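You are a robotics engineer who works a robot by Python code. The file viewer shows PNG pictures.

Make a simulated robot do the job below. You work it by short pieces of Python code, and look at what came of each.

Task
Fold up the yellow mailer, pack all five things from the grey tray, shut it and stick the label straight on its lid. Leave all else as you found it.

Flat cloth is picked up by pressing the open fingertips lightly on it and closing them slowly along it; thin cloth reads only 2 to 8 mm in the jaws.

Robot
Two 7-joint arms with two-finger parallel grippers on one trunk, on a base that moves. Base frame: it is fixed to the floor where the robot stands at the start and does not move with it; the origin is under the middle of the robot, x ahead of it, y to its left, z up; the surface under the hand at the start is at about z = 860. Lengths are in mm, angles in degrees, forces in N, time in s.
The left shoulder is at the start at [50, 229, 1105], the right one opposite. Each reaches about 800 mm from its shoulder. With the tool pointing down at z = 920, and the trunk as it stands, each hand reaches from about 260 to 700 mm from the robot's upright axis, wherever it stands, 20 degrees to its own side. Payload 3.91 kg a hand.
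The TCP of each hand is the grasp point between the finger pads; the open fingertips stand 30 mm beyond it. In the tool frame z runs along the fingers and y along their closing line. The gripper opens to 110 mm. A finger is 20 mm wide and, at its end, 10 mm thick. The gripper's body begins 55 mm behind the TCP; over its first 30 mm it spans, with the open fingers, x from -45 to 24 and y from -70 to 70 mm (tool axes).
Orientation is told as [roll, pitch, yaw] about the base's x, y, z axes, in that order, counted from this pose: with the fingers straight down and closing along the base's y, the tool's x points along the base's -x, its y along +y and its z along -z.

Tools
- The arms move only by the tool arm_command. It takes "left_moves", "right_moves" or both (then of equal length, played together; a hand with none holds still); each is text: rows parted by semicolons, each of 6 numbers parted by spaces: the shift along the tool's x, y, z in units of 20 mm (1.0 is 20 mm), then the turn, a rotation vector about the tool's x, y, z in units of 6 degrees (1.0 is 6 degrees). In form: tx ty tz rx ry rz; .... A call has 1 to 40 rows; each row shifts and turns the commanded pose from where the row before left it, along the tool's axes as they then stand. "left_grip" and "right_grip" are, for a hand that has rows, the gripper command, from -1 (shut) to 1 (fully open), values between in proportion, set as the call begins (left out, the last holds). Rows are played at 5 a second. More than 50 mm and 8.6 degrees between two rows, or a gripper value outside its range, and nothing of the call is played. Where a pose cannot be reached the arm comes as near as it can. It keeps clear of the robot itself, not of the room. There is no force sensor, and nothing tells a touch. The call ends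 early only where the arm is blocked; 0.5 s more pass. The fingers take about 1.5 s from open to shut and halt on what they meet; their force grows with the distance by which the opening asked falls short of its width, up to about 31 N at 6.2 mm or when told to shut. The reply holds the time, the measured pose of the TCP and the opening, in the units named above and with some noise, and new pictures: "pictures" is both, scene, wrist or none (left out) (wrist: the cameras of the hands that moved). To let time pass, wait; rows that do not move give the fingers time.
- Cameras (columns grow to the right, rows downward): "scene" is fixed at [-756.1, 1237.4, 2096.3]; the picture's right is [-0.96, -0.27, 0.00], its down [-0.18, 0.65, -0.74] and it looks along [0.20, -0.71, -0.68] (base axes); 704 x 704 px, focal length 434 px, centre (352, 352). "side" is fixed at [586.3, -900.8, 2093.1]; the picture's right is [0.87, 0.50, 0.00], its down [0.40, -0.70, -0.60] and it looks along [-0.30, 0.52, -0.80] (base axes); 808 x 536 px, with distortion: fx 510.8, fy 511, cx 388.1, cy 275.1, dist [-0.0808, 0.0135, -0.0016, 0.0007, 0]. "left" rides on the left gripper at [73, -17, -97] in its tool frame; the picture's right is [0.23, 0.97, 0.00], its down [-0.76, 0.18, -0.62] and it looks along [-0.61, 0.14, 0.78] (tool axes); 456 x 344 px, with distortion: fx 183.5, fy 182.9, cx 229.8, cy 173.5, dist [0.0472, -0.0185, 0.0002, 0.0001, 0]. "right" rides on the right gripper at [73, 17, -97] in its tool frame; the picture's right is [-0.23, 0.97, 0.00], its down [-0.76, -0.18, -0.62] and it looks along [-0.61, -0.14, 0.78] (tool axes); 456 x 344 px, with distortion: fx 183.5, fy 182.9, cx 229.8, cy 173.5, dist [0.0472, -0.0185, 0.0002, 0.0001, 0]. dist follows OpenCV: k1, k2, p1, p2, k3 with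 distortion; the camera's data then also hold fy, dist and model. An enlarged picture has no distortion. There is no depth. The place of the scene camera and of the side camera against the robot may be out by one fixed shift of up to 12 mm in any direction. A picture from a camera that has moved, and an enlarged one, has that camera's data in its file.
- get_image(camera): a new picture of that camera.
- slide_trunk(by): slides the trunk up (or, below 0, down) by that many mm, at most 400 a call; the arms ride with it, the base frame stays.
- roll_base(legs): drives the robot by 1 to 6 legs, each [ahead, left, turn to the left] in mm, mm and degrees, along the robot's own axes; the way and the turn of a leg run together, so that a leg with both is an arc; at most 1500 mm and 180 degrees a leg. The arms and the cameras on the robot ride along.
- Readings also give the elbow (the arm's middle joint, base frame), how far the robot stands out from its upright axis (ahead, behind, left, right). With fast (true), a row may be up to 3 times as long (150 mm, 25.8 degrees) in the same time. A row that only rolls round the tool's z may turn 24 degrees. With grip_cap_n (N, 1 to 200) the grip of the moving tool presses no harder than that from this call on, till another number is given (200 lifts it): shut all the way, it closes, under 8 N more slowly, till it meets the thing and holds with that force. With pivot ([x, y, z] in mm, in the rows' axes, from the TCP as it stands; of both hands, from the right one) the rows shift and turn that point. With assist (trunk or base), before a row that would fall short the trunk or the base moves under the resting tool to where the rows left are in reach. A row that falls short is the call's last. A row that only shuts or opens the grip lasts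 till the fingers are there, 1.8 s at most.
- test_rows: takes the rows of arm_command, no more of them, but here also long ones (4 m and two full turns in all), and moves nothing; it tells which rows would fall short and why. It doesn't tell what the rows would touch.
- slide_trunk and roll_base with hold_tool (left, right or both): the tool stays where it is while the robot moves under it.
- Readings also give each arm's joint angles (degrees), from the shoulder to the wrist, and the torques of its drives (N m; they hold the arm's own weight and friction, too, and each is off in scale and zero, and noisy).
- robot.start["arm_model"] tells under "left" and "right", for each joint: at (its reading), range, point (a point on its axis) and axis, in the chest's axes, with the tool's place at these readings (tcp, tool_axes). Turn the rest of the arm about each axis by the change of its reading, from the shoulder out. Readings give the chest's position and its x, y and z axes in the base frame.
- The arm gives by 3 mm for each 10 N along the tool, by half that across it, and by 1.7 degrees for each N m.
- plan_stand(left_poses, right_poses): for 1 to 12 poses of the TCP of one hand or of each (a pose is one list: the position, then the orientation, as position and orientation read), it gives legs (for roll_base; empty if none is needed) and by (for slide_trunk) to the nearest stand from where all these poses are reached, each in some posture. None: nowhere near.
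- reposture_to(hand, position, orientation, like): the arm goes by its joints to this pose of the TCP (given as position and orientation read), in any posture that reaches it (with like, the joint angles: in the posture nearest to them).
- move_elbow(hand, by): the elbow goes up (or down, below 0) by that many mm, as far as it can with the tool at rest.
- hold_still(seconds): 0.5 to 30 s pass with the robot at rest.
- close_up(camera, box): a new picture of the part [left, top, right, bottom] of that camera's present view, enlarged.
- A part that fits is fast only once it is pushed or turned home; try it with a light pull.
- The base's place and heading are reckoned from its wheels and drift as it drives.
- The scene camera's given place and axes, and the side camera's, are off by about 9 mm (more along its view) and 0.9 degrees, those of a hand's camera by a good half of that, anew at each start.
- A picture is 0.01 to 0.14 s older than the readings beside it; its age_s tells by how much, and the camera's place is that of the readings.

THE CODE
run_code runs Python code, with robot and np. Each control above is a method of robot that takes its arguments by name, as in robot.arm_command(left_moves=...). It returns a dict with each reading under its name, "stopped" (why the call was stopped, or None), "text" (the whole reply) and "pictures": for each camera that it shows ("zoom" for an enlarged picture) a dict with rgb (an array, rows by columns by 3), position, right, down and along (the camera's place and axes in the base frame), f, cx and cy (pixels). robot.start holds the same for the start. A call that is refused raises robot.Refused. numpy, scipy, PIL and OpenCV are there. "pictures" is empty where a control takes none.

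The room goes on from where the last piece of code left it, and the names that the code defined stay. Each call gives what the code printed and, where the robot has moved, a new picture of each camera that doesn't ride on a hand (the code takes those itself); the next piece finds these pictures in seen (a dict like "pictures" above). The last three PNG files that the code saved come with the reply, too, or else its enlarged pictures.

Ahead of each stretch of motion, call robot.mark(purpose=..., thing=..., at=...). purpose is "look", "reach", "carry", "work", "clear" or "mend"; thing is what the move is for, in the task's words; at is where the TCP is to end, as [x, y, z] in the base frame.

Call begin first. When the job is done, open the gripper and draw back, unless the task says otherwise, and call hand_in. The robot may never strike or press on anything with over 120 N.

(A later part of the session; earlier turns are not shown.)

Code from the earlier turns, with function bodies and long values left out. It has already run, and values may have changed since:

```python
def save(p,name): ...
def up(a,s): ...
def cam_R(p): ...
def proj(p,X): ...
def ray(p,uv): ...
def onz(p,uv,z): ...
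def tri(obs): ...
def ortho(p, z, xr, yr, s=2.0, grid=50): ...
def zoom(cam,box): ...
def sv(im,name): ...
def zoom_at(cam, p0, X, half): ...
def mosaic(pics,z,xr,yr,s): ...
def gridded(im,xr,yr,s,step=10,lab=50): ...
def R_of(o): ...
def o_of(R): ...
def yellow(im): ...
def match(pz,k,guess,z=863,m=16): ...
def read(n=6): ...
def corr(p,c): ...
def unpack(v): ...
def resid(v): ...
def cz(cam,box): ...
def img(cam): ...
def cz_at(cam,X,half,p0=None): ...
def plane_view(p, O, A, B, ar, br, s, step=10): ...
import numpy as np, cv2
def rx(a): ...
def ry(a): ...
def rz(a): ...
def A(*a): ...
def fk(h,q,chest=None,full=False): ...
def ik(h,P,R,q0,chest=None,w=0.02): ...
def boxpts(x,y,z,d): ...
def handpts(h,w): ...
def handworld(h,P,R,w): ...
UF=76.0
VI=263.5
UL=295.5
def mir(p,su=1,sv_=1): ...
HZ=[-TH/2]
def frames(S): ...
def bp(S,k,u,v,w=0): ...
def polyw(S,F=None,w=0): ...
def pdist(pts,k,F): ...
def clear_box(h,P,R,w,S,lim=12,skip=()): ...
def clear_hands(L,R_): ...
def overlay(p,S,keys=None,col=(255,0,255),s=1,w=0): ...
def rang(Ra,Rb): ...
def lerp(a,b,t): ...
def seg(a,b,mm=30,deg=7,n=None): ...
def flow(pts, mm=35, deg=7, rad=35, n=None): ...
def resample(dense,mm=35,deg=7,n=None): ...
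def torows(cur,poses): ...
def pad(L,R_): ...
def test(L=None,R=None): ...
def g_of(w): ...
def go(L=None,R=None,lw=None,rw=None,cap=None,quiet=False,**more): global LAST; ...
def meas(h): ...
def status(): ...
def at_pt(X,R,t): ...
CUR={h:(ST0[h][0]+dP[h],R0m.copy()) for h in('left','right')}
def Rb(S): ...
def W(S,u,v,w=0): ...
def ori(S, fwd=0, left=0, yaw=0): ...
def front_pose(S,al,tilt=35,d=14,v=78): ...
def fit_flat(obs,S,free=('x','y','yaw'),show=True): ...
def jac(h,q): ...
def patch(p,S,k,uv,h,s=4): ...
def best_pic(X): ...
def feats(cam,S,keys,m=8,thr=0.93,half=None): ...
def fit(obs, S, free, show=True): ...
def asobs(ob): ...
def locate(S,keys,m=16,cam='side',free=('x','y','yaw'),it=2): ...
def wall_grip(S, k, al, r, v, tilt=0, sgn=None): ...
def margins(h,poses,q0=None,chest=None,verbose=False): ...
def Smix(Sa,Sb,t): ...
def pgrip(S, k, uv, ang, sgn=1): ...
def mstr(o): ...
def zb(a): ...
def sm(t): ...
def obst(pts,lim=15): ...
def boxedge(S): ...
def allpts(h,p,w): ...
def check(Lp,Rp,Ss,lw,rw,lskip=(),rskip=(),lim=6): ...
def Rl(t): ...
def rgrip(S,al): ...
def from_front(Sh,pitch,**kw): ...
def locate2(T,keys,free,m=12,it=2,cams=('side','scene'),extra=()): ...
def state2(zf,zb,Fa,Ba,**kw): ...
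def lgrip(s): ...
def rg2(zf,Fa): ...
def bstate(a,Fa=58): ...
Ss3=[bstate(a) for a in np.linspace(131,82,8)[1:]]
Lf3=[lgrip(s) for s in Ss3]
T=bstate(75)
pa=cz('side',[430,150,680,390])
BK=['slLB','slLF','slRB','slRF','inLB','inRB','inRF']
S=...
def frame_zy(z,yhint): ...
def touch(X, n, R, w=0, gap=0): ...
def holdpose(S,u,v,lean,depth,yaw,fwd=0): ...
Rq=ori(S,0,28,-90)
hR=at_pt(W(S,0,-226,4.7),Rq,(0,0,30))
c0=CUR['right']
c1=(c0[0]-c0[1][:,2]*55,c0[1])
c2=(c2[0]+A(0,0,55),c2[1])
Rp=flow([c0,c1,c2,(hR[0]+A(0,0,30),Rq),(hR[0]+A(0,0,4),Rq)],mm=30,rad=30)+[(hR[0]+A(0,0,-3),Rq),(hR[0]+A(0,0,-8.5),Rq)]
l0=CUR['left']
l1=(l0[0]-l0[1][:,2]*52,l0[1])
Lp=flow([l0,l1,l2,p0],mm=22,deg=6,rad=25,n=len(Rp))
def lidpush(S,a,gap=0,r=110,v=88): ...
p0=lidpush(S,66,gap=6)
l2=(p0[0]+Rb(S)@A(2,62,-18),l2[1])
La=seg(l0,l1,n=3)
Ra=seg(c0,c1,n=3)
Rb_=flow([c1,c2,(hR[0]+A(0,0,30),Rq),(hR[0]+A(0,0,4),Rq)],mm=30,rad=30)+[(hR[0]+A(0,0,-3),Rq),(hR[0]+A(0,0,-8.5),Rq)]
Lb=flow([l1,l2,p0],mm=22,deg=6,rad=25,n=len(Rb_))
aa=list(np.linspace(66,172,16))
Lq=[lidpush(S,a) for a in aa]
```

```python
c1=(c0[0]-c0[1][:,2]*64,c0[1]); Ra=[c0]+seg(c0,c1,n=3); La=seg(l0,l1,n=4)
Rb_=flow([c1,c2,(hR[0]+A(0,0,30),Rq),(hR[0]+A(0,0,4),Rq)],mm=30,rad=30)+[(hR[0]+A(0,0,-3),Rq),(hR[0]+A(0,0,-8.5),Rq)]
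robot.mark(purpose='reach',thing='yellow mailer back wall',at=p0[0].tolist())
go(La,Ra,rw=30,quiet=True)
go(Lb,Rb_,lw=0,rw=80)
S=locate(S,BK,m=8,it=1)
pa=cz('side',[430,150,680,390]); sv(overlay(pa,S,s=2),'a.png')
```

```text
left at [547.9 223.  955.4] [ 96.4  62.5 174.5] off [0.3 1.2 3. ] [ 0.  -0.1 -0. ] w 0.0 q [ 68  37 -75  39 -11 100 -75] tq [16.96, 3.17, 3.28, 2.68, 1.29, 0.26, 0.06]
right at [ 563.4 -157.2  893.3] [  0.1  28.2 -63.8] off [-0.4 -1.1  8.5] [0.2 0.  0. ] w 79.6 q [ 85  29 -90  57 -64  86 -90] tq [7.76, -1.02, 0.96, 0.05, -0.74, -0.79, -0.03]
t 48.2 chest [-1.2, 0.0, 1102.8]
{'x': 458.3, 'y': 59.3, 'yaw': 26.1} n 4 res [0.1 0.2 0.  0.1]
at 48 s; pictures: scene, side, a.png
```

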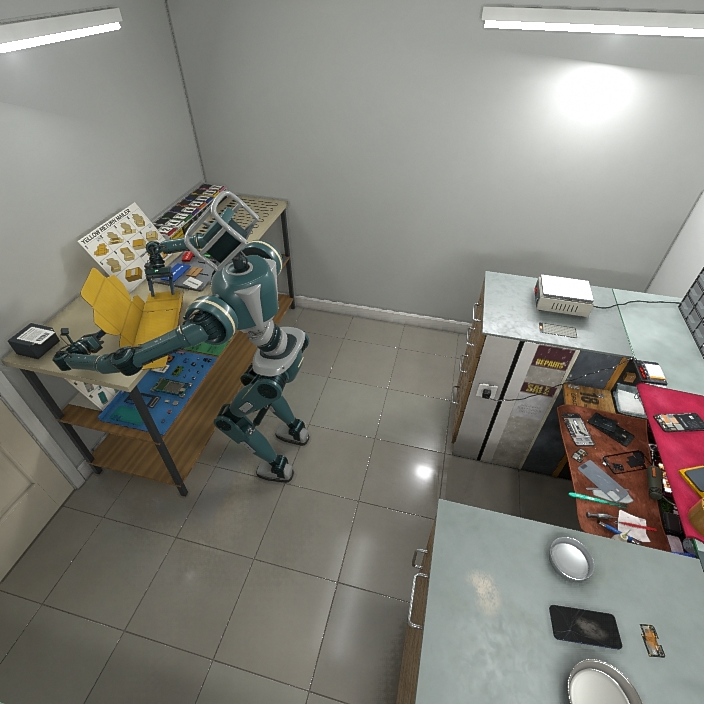

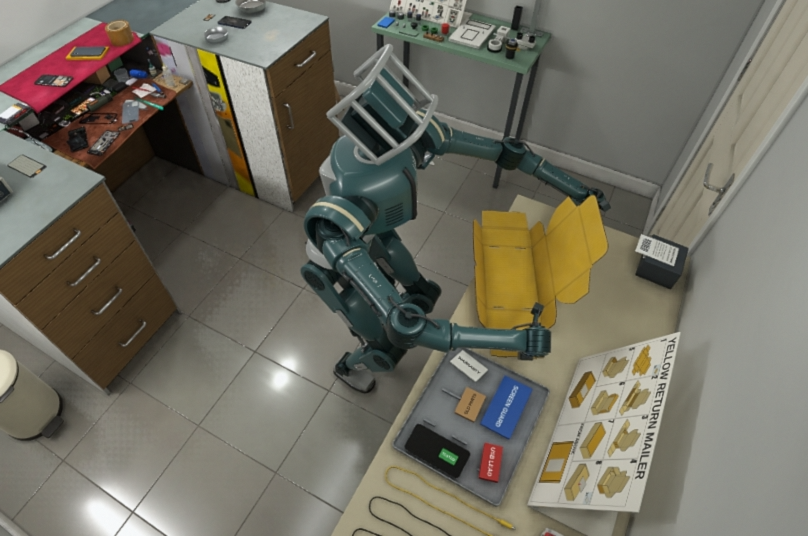

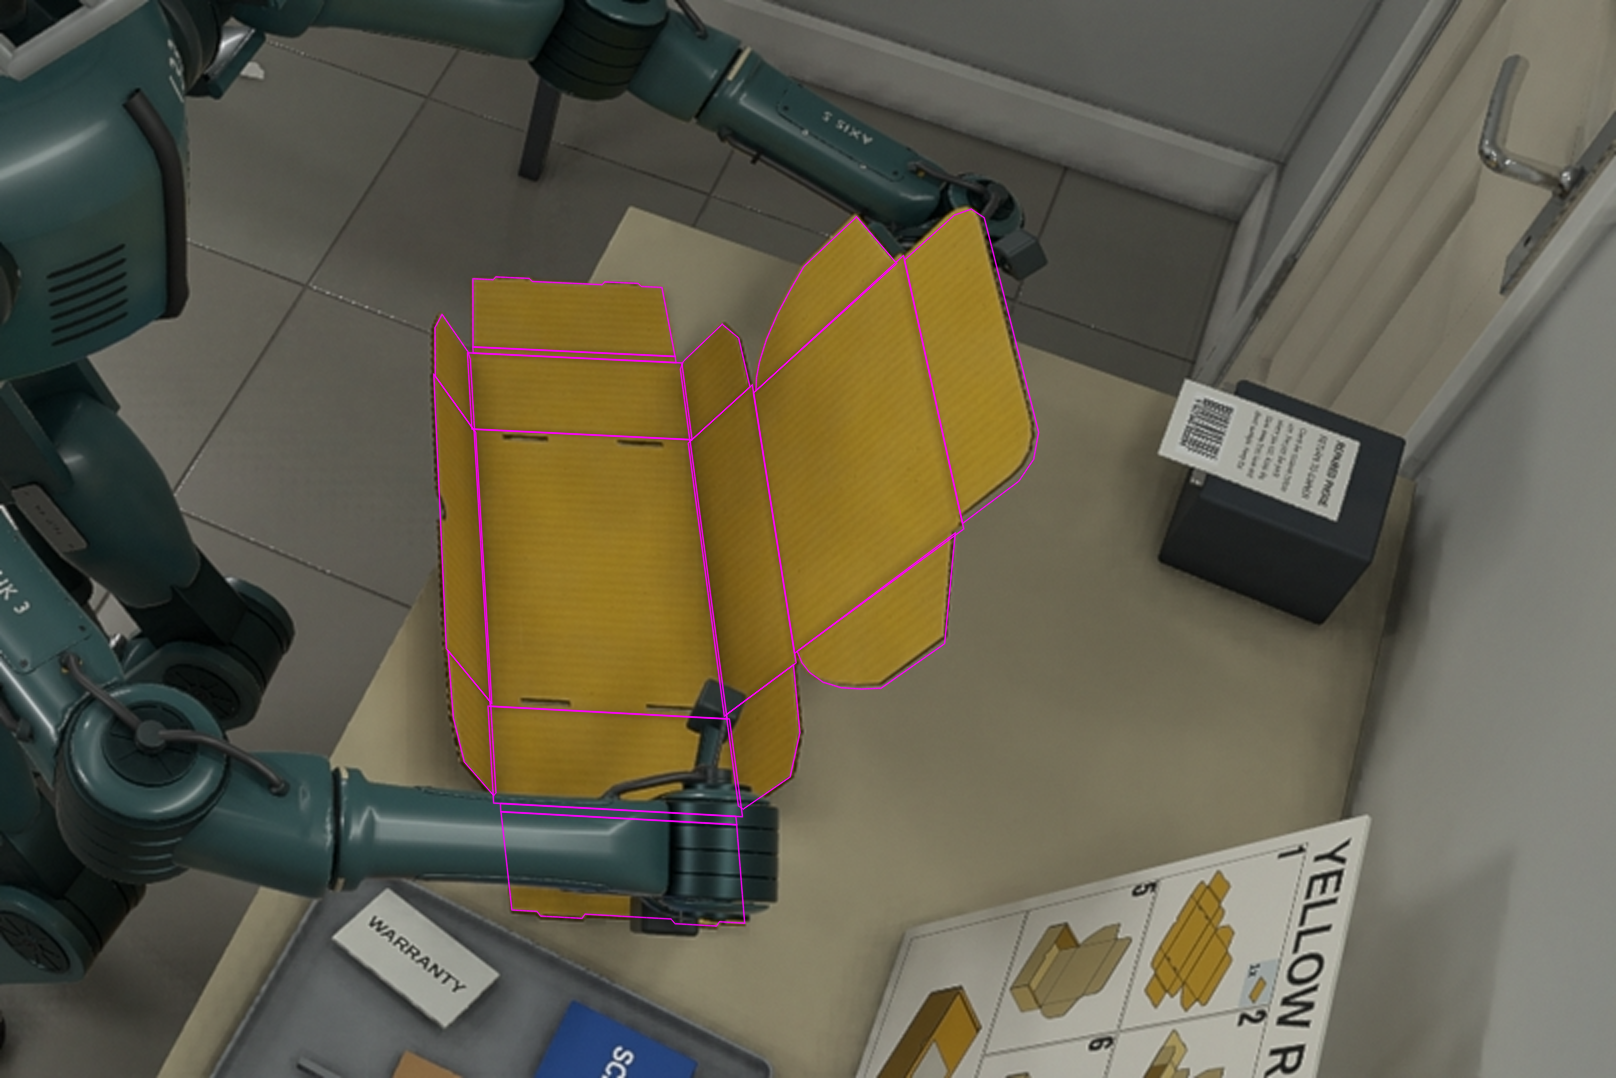

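```python
aa=list(np.linspace(66,158,14)); Lq=[lidpush(S,a) for a in aa]
robot.mark(purpose='work',thing='yellow mailer back wall',at=lidpush(S,172)[0].tolist())
go(L=Lq)
T=dict(S,B=158)
pa=cz('side',[400,170,620,380]); sv(overlay(pa,T,s=2),'a.png')
sv(np.hstack([overlay(img('left'),T,s=2),overlay(img('right'),T,s=2)]),'b.png')
```

```text
left at [404.8 145.3 935.3] [-46.3  20.9  17.1] off [2.8 1.2 6.7] [-0.5 -1.   0.5] w 0.0 q [  68   64  -72  113  -61   58 -117] tq [5.65, 0.97, 0.78, 3.34, -0.15, 1.55, 0.04]
right at [ 563.3 -156.8  893.3] [  0.2  28.2 -63.1] off [-0.5 -0.7  8.5] [ 0.3 -0.1  0.7] w 79.9 q [ 85  28 -90  56 -64  86 -91] tq [8.19, -1.13, 0.98, -0.46, -0.72, -0.64, 0.24]
t 51.6 chest [-2.4, 0.3, 1104.7]
at 53 s; pictures: scene, side, a.png, b.png
```

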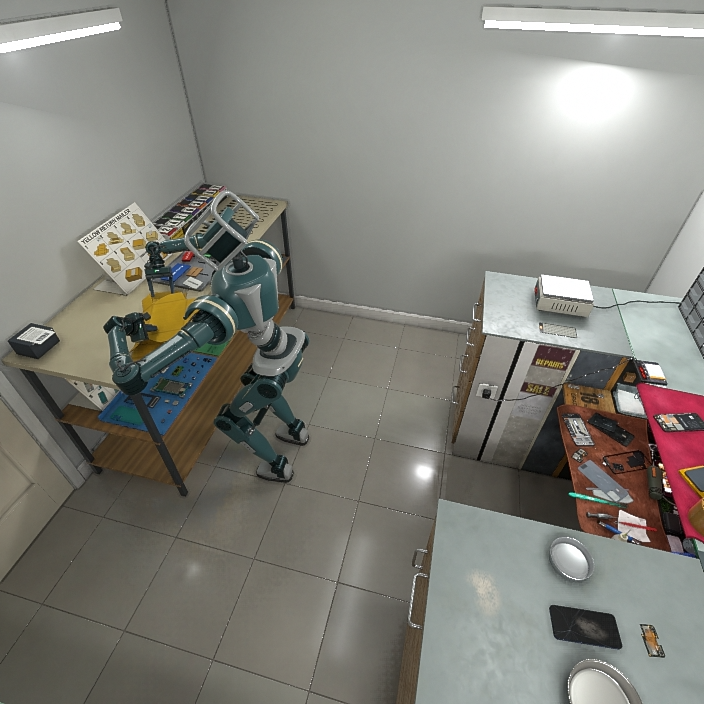

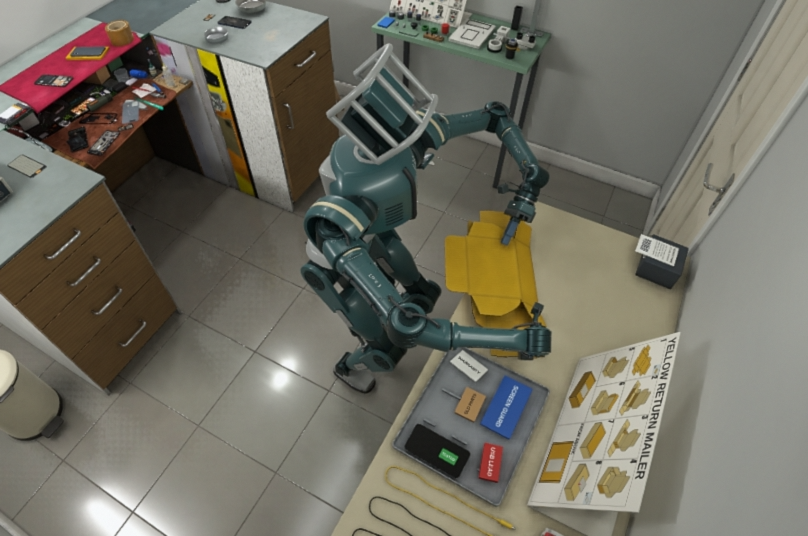

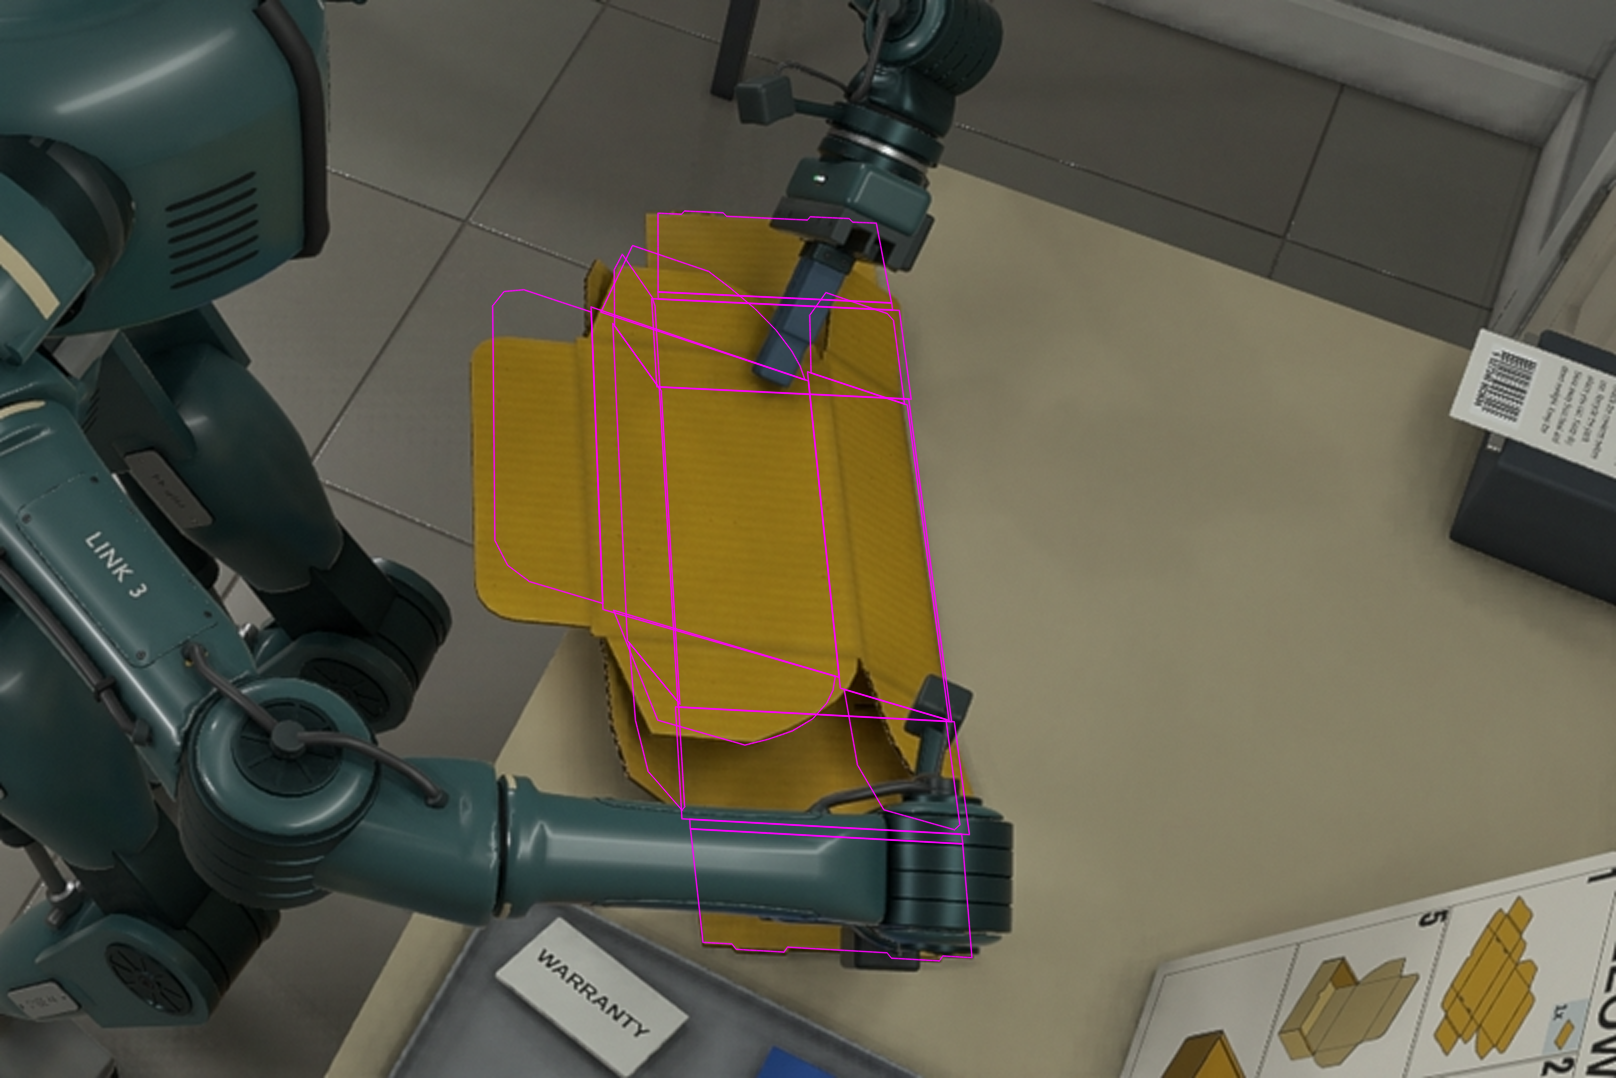

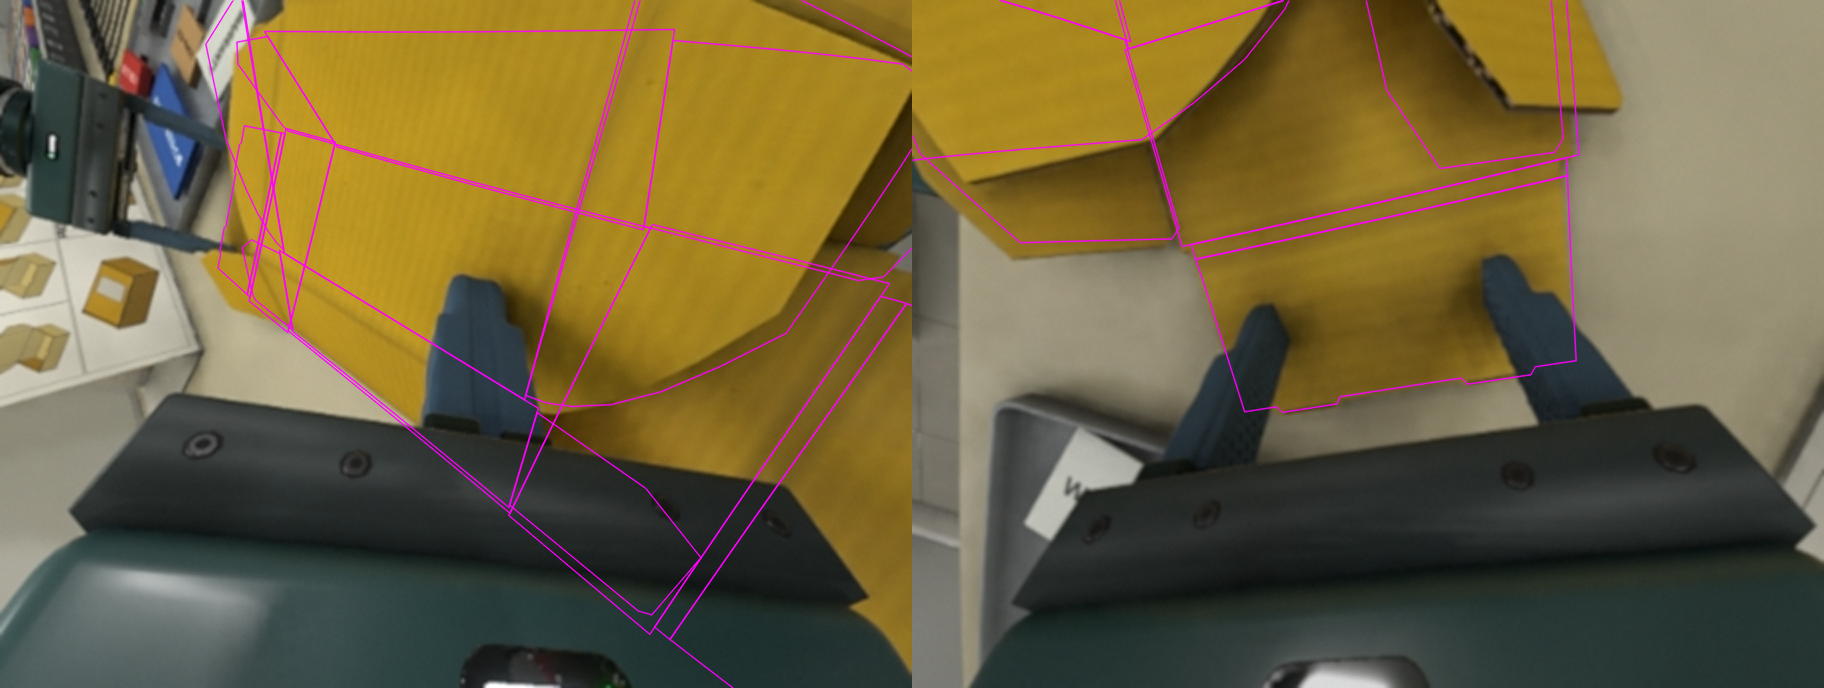

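```python
pr=img('right'); 
ob=[(pa,'lid',(UL,-108.5,-3),A(592,634)/2),(pa,'lid',(UL,108.5,-3),A(578,339)/2),(pa,'dR',(265,-170,-3),A(650,735)/2),(pa,'dR',(212,-170,-3),A(750,740)/2),(pa,'B',(147,-114.2,-3),A(861,657)/2),
(pa,'iL',(-70.2,VI,0),A(647,213)/2),(pa,'eFR',(-127,-186.2,0),A(630,778)/2),(pa,'eFL',(-127,186.2,0),A(598,260)/2),
(pr,'eBR',(127,-186.2,-3),A(1512-912,104)/2),(pr,'eBR',(82,-186.2,-3),A(1621-912,104)/2),(pr,'dR',(265,-170,-3),A(968-912,182)/2),(pr,'iR',(-70.2,-VI,0),A(1245-912,411)/2),(pr,'iR',(70.2,-VI,0),A(1576-912,361)/2)]
T=fit(ob,dict(S,B=138,lid=38,F=50),('x','y','yaw','B','lid','F'))
sv(overlay(pa,T,s=2,w=-3),'a.png'); sv(overlay(pr,T,s=2.5,w=-3),'b.png')
```

```text
{'x': 454.5, 'y': 59.2, 'yaw': 27.0, 'B': 143.3, 'lid': 31.9, 'F': 46.6} n 13 res [ 0.6  3.2  2.3  2.6  6.2  0.7  1.   0.2 19.8 29.8  2.4  0.3  3.1]
at 53 s; pictures: a.png, b.png
```

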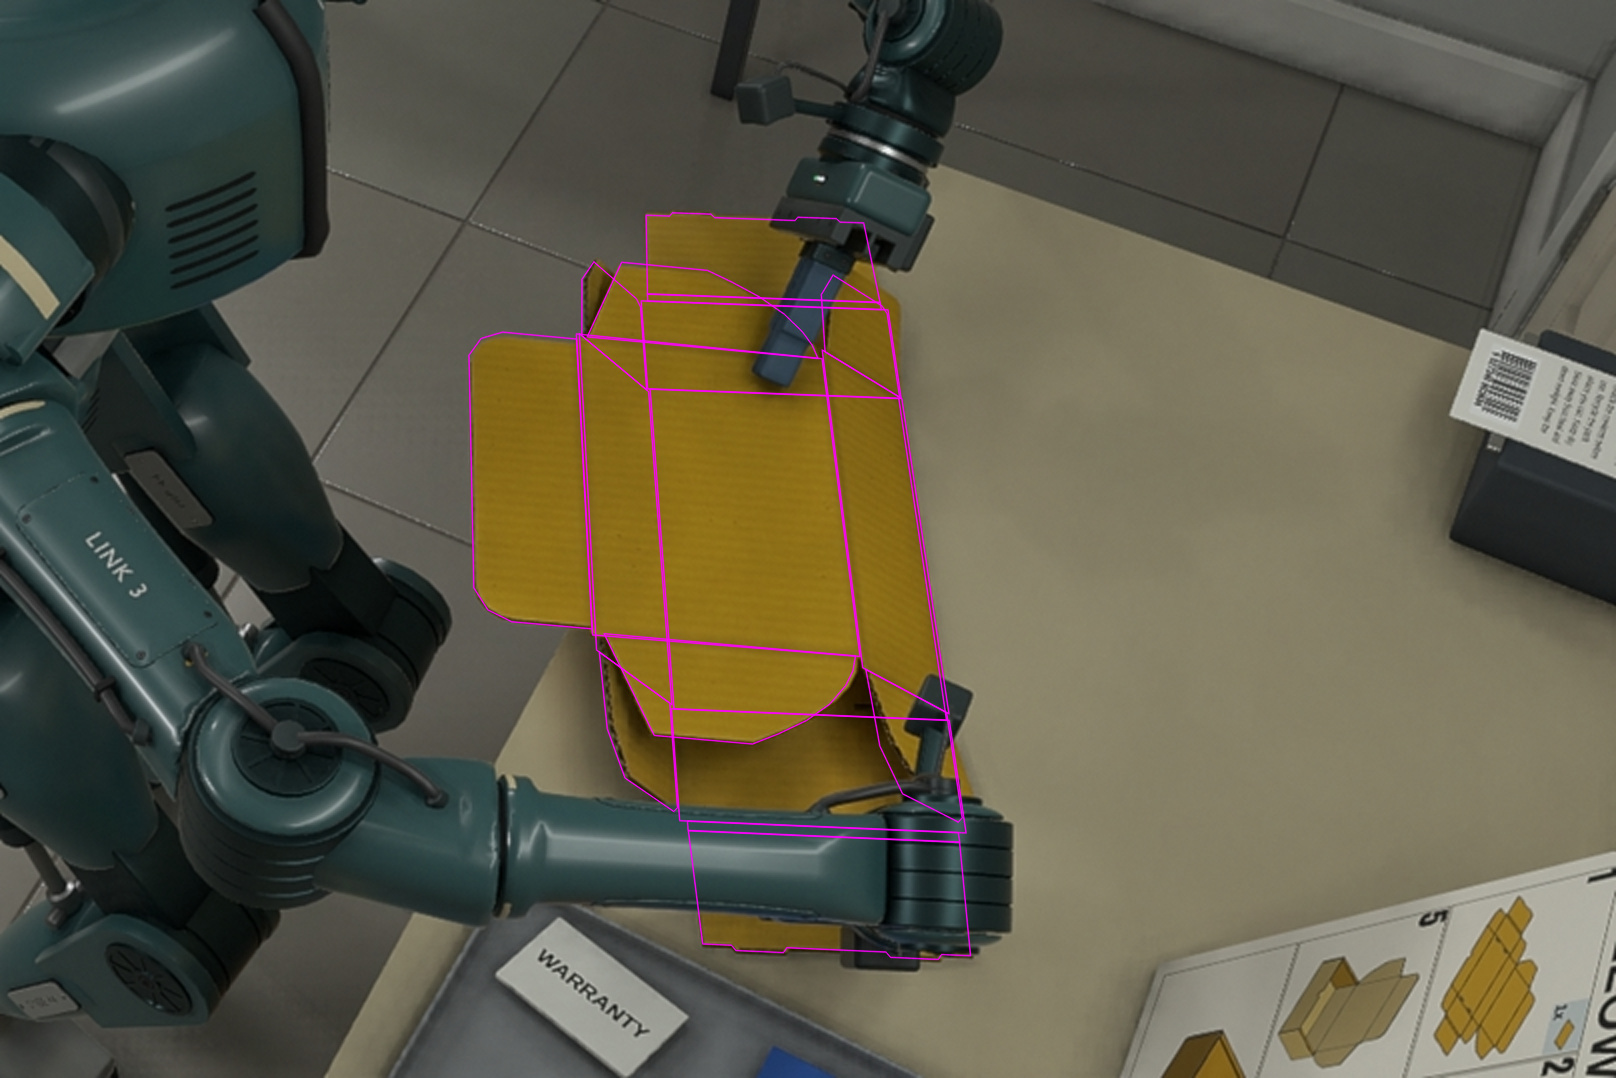

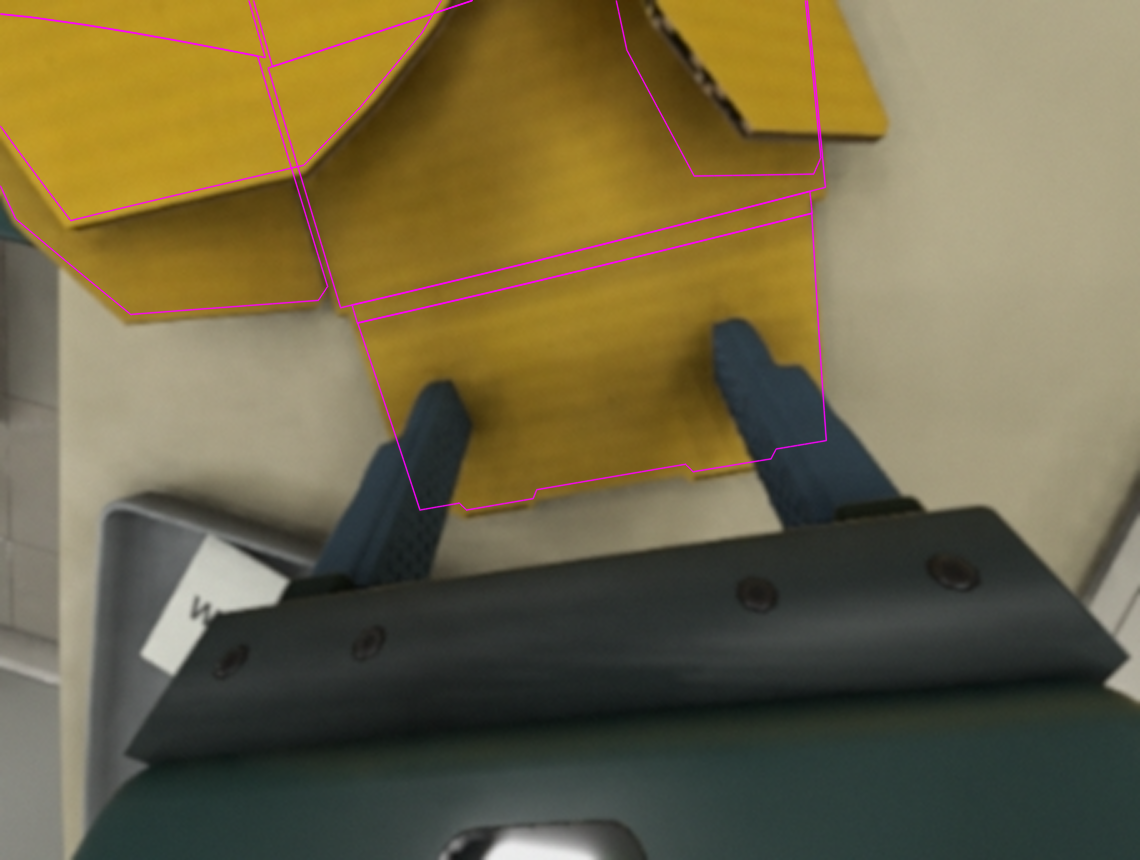

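```python
p1=cz('right',[200,0,380,110]); sv(up(p1['rgb'],2.5),'a.png')
p2=cz_at('side',bp(T,'B',110,-130),36); sv(up(p2['rgb'],1.6),'b.png')
p3=cz_at('scene',bp(T,'B',110,60),40); sv(up(p3['rgb'],1.6),'c.png')
```

```text
at 53 s; pictures: a.png, b.png, c.png
```

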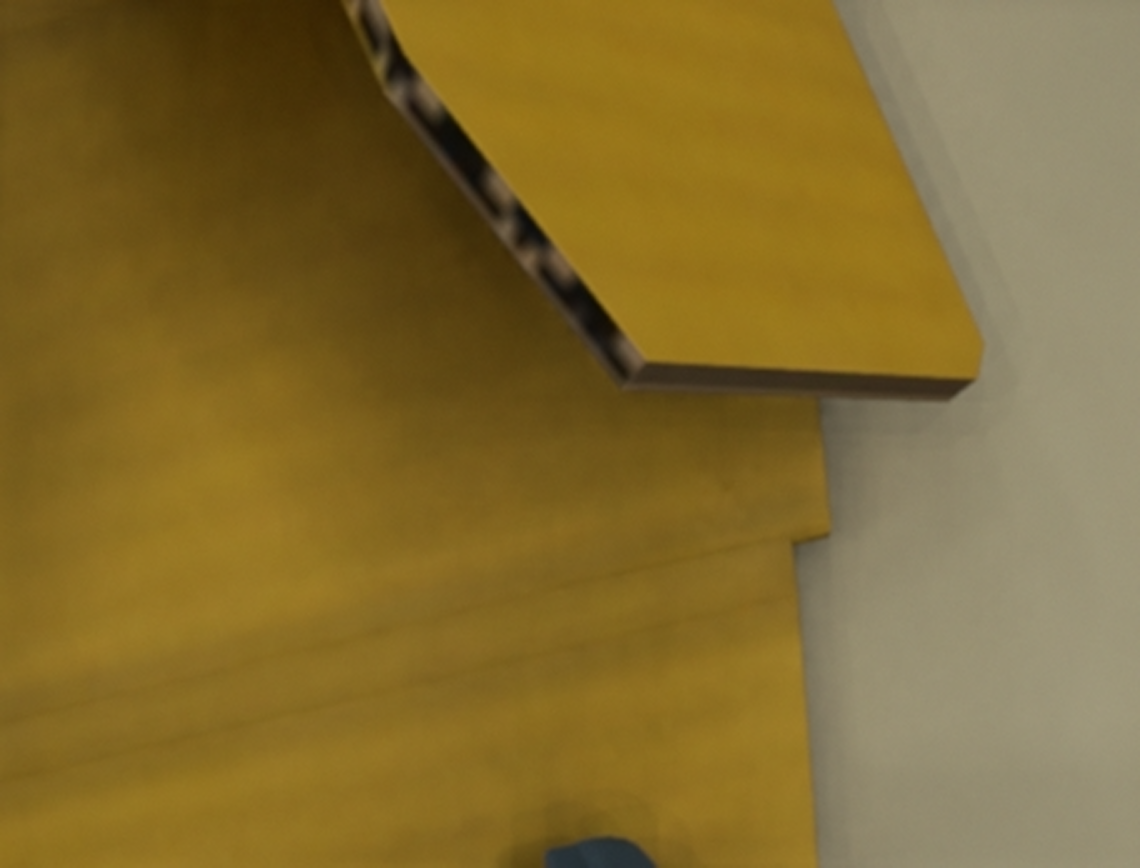

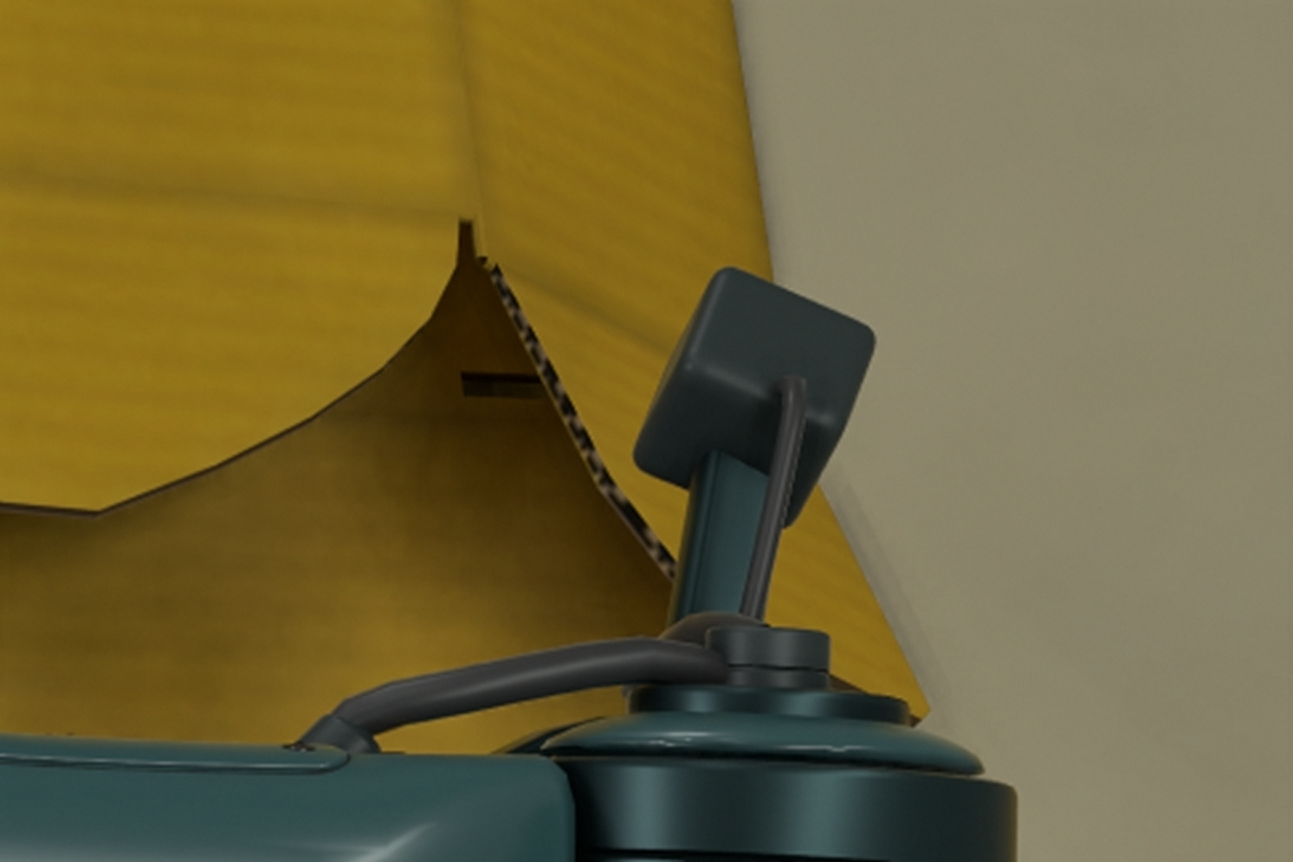

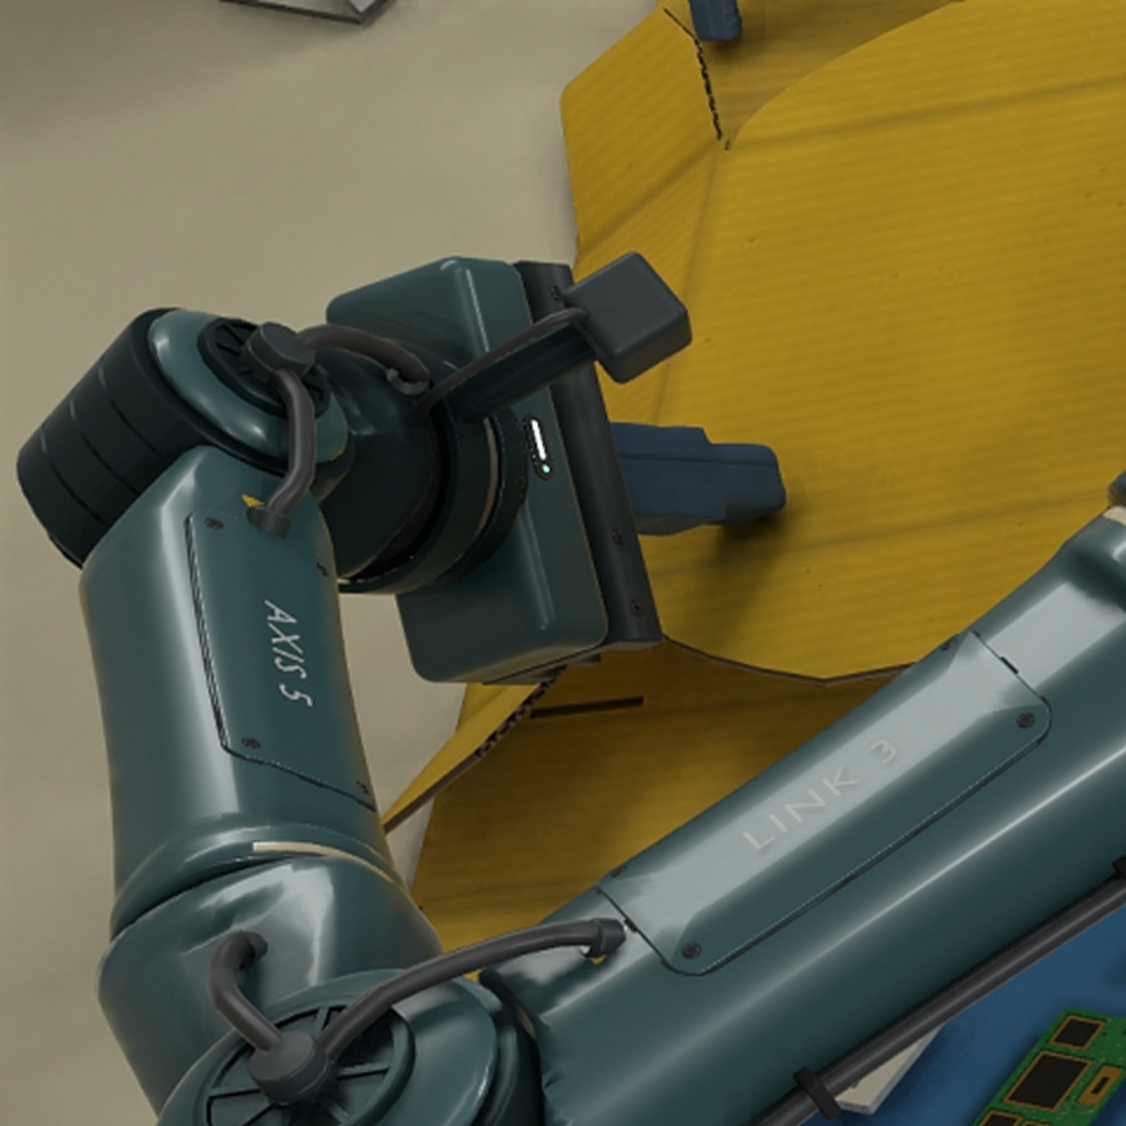

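```python
ob2=[o for i,o in enumerate(ob) if i not in(4,8,9)]+[(p1,'eBR',(127,-186.2,-3),A(646,363)/2.5),(p1,'eBR',(127,-186.2,0),A(623,388)/2.5),(p1,'eBR',(82,-186.2,-3),A(975,380)/2.5),(p1,'eBR',(78,-182,-3),A(985,345)/2.5),(p1,'oR',(77.5,-189,0),A(830,533)/2.5),
(p2,'B',(147,-114.2,-3),A(482,257)/1.6),(p2,'dR',(212,-170,-3),A(100,511)/1.6),(p2,'eBR',(141,-162,-3),A(606,482)/1.6),(p2,'eBR',(78,-182,-3),A(930,708)/1.6),(p2,'base',(24.6,-109,0),A(462,372)/1.6),
(p3,'dL',(212,170,-3),A(822,679)/1.6),(p3,'eBR',(82,-186.2,-3),A(568,88)/1.6),(p3,'eBR',(127,-186.2,-3),A(664,7)/1.6),(p3,'base',(24.6,109,0),A(642,696)/1.6),(p3,'B',(147,-114.2,-3),A(721,140)/1.6)]
for hz in (0,-1.5,-3):
    HZ[0]=hz; T=fit(ob2,dict(S,B=140,lid=35,F=47,eBR=-20),('x','y','z','yaw','B','lid','F','eBR'))
HZ[0]=-1.5
```

```text
{'x': 455.2, 'y': 57.9, 'z': 861.6, 'yaw': 26.8, 'B': 144.8, 'lid': 30.8, 'F': 48.0, 'eBR': -13.7} n 25 res [1.8 2.7 1.6 3.2 0.9 0.5 0.5 0.9 1.  1.4 0.4 0.4 0.8 1.4 2.4 1.4 1.4 0.7 2.1 0.9 1.1 1.1 1.  0.5 2.6]
{'x': 455.0, 'y': 57.8, 'z': 862.5, 'yaw': 26.8, 'B': 144.2, 'lid': 30.6, 'F': 46.8, 'eBR': -15.0} n 25 res [1.4 2.7 1.8 3.5 0.5 0.3 0.7 0.7 1.5 1.1 0.8 0.1 0.6 1.1 2.8 0.4 1.8 0.9 2.4 0.5 1.4 1.  1.3 0.4 1.8]
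{'x': 454.9, 'y': 57.6, 'z': 863.5, 'yaw': 26.8, 'B': 143.5, 'lid': 30.5, 'F': 45.7, 'eBR': -16.4} n 25 res [1.1 2.8 2.  3.9 0.7 0.3 0.9 0.6 2.3 0.6 1.3 0.6 0.4 1.  3.  1.  2.1 1.2 2.7 0.4 1.7 1.  1.6 1.3 2.2]
at 53 s; pictures: none, as the robot has not moved
```

```python
S.update(x=455.0,y=57.8,yaw=26.8,F=58)
LAST=robot.hold_still(seconds=15); status()
Sx=dict(S,x=458.3,y=59.3,yaw=26.1)
Lr=[lidpush(Sx,a) for a in np.linspace(158,74,13)[1:]]
Lr[-1]=lidpush(Sx,76,gap=6)
robot.mark(purpose='clear',thing='yellow mailer back wall',at=Lr[-1][0].tolist())
go(L=Lr)
S=locate(dict(S,B=78,lid=12),BK,m=8,it=1)
pa=cz('side',[430,150,680,390]); sv(overlay(pa,S,s=2),'a.png')
pb=cz('scene',[40,240,210,390]); sv(overlay(pb,S,s=1.8),'b.png')
```

```text
left at [402.7 144.1 932.1] [-46.1  21.3  16.6] off [ 0.7 -0.   3.5] [-0.5 -0.6 -0.1] w 0.0 q [  67   64  -72  113  -61   58 -117] tq [9.28, 2.81, 3.01, 1.41, -0.53, -0.07, 0.06]
right at [ 563.3 -156.7  893.3] [  0.   28.1 -63.2] off [-0.5 -0.6  8.5] [0.1 0.  0.7] w 79.9 q [ 85  28 -90  56 -64  86 -91] tq [8.08, -0.53, 1.23, -0.34, -0.62, -0.59, 0.17]
t 68.3 chest [-2.5, 0.2, 1104.7]
left at [532.2 212.8 962.6] [ 87.4  71.8 165.5] off [-0.5 -1.  -0.6] [-0.1  0.  -0.2] w 0.0 q [ 68  42 -73  51 -15  94 -81] tq [17.56, 2.56, 3.93, 2.98, 1.36, 0.21, 0.08]
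right at [ 563.3 -156.7  893.3] [ -0.1  28.2 -63.3] off [-0.5 -0.6  8.5] [0.1 0.2 0.6] w 79.9 q [ 85  28 -90  56 -64  86 -91] tq [8.12, -0.67, 1.17, -0.32, -0.78, -0.8, 0.16]
t 71.8 chest [-1.7, 0.6, 1106.5]
{'x': 455.5, 'y': 58.2, 'yaw': 26.9} n 5 res [0.1 0.4 0.2 0.1 0.5]
at 72 s; pictures: scene, side, a.png, b.png
```

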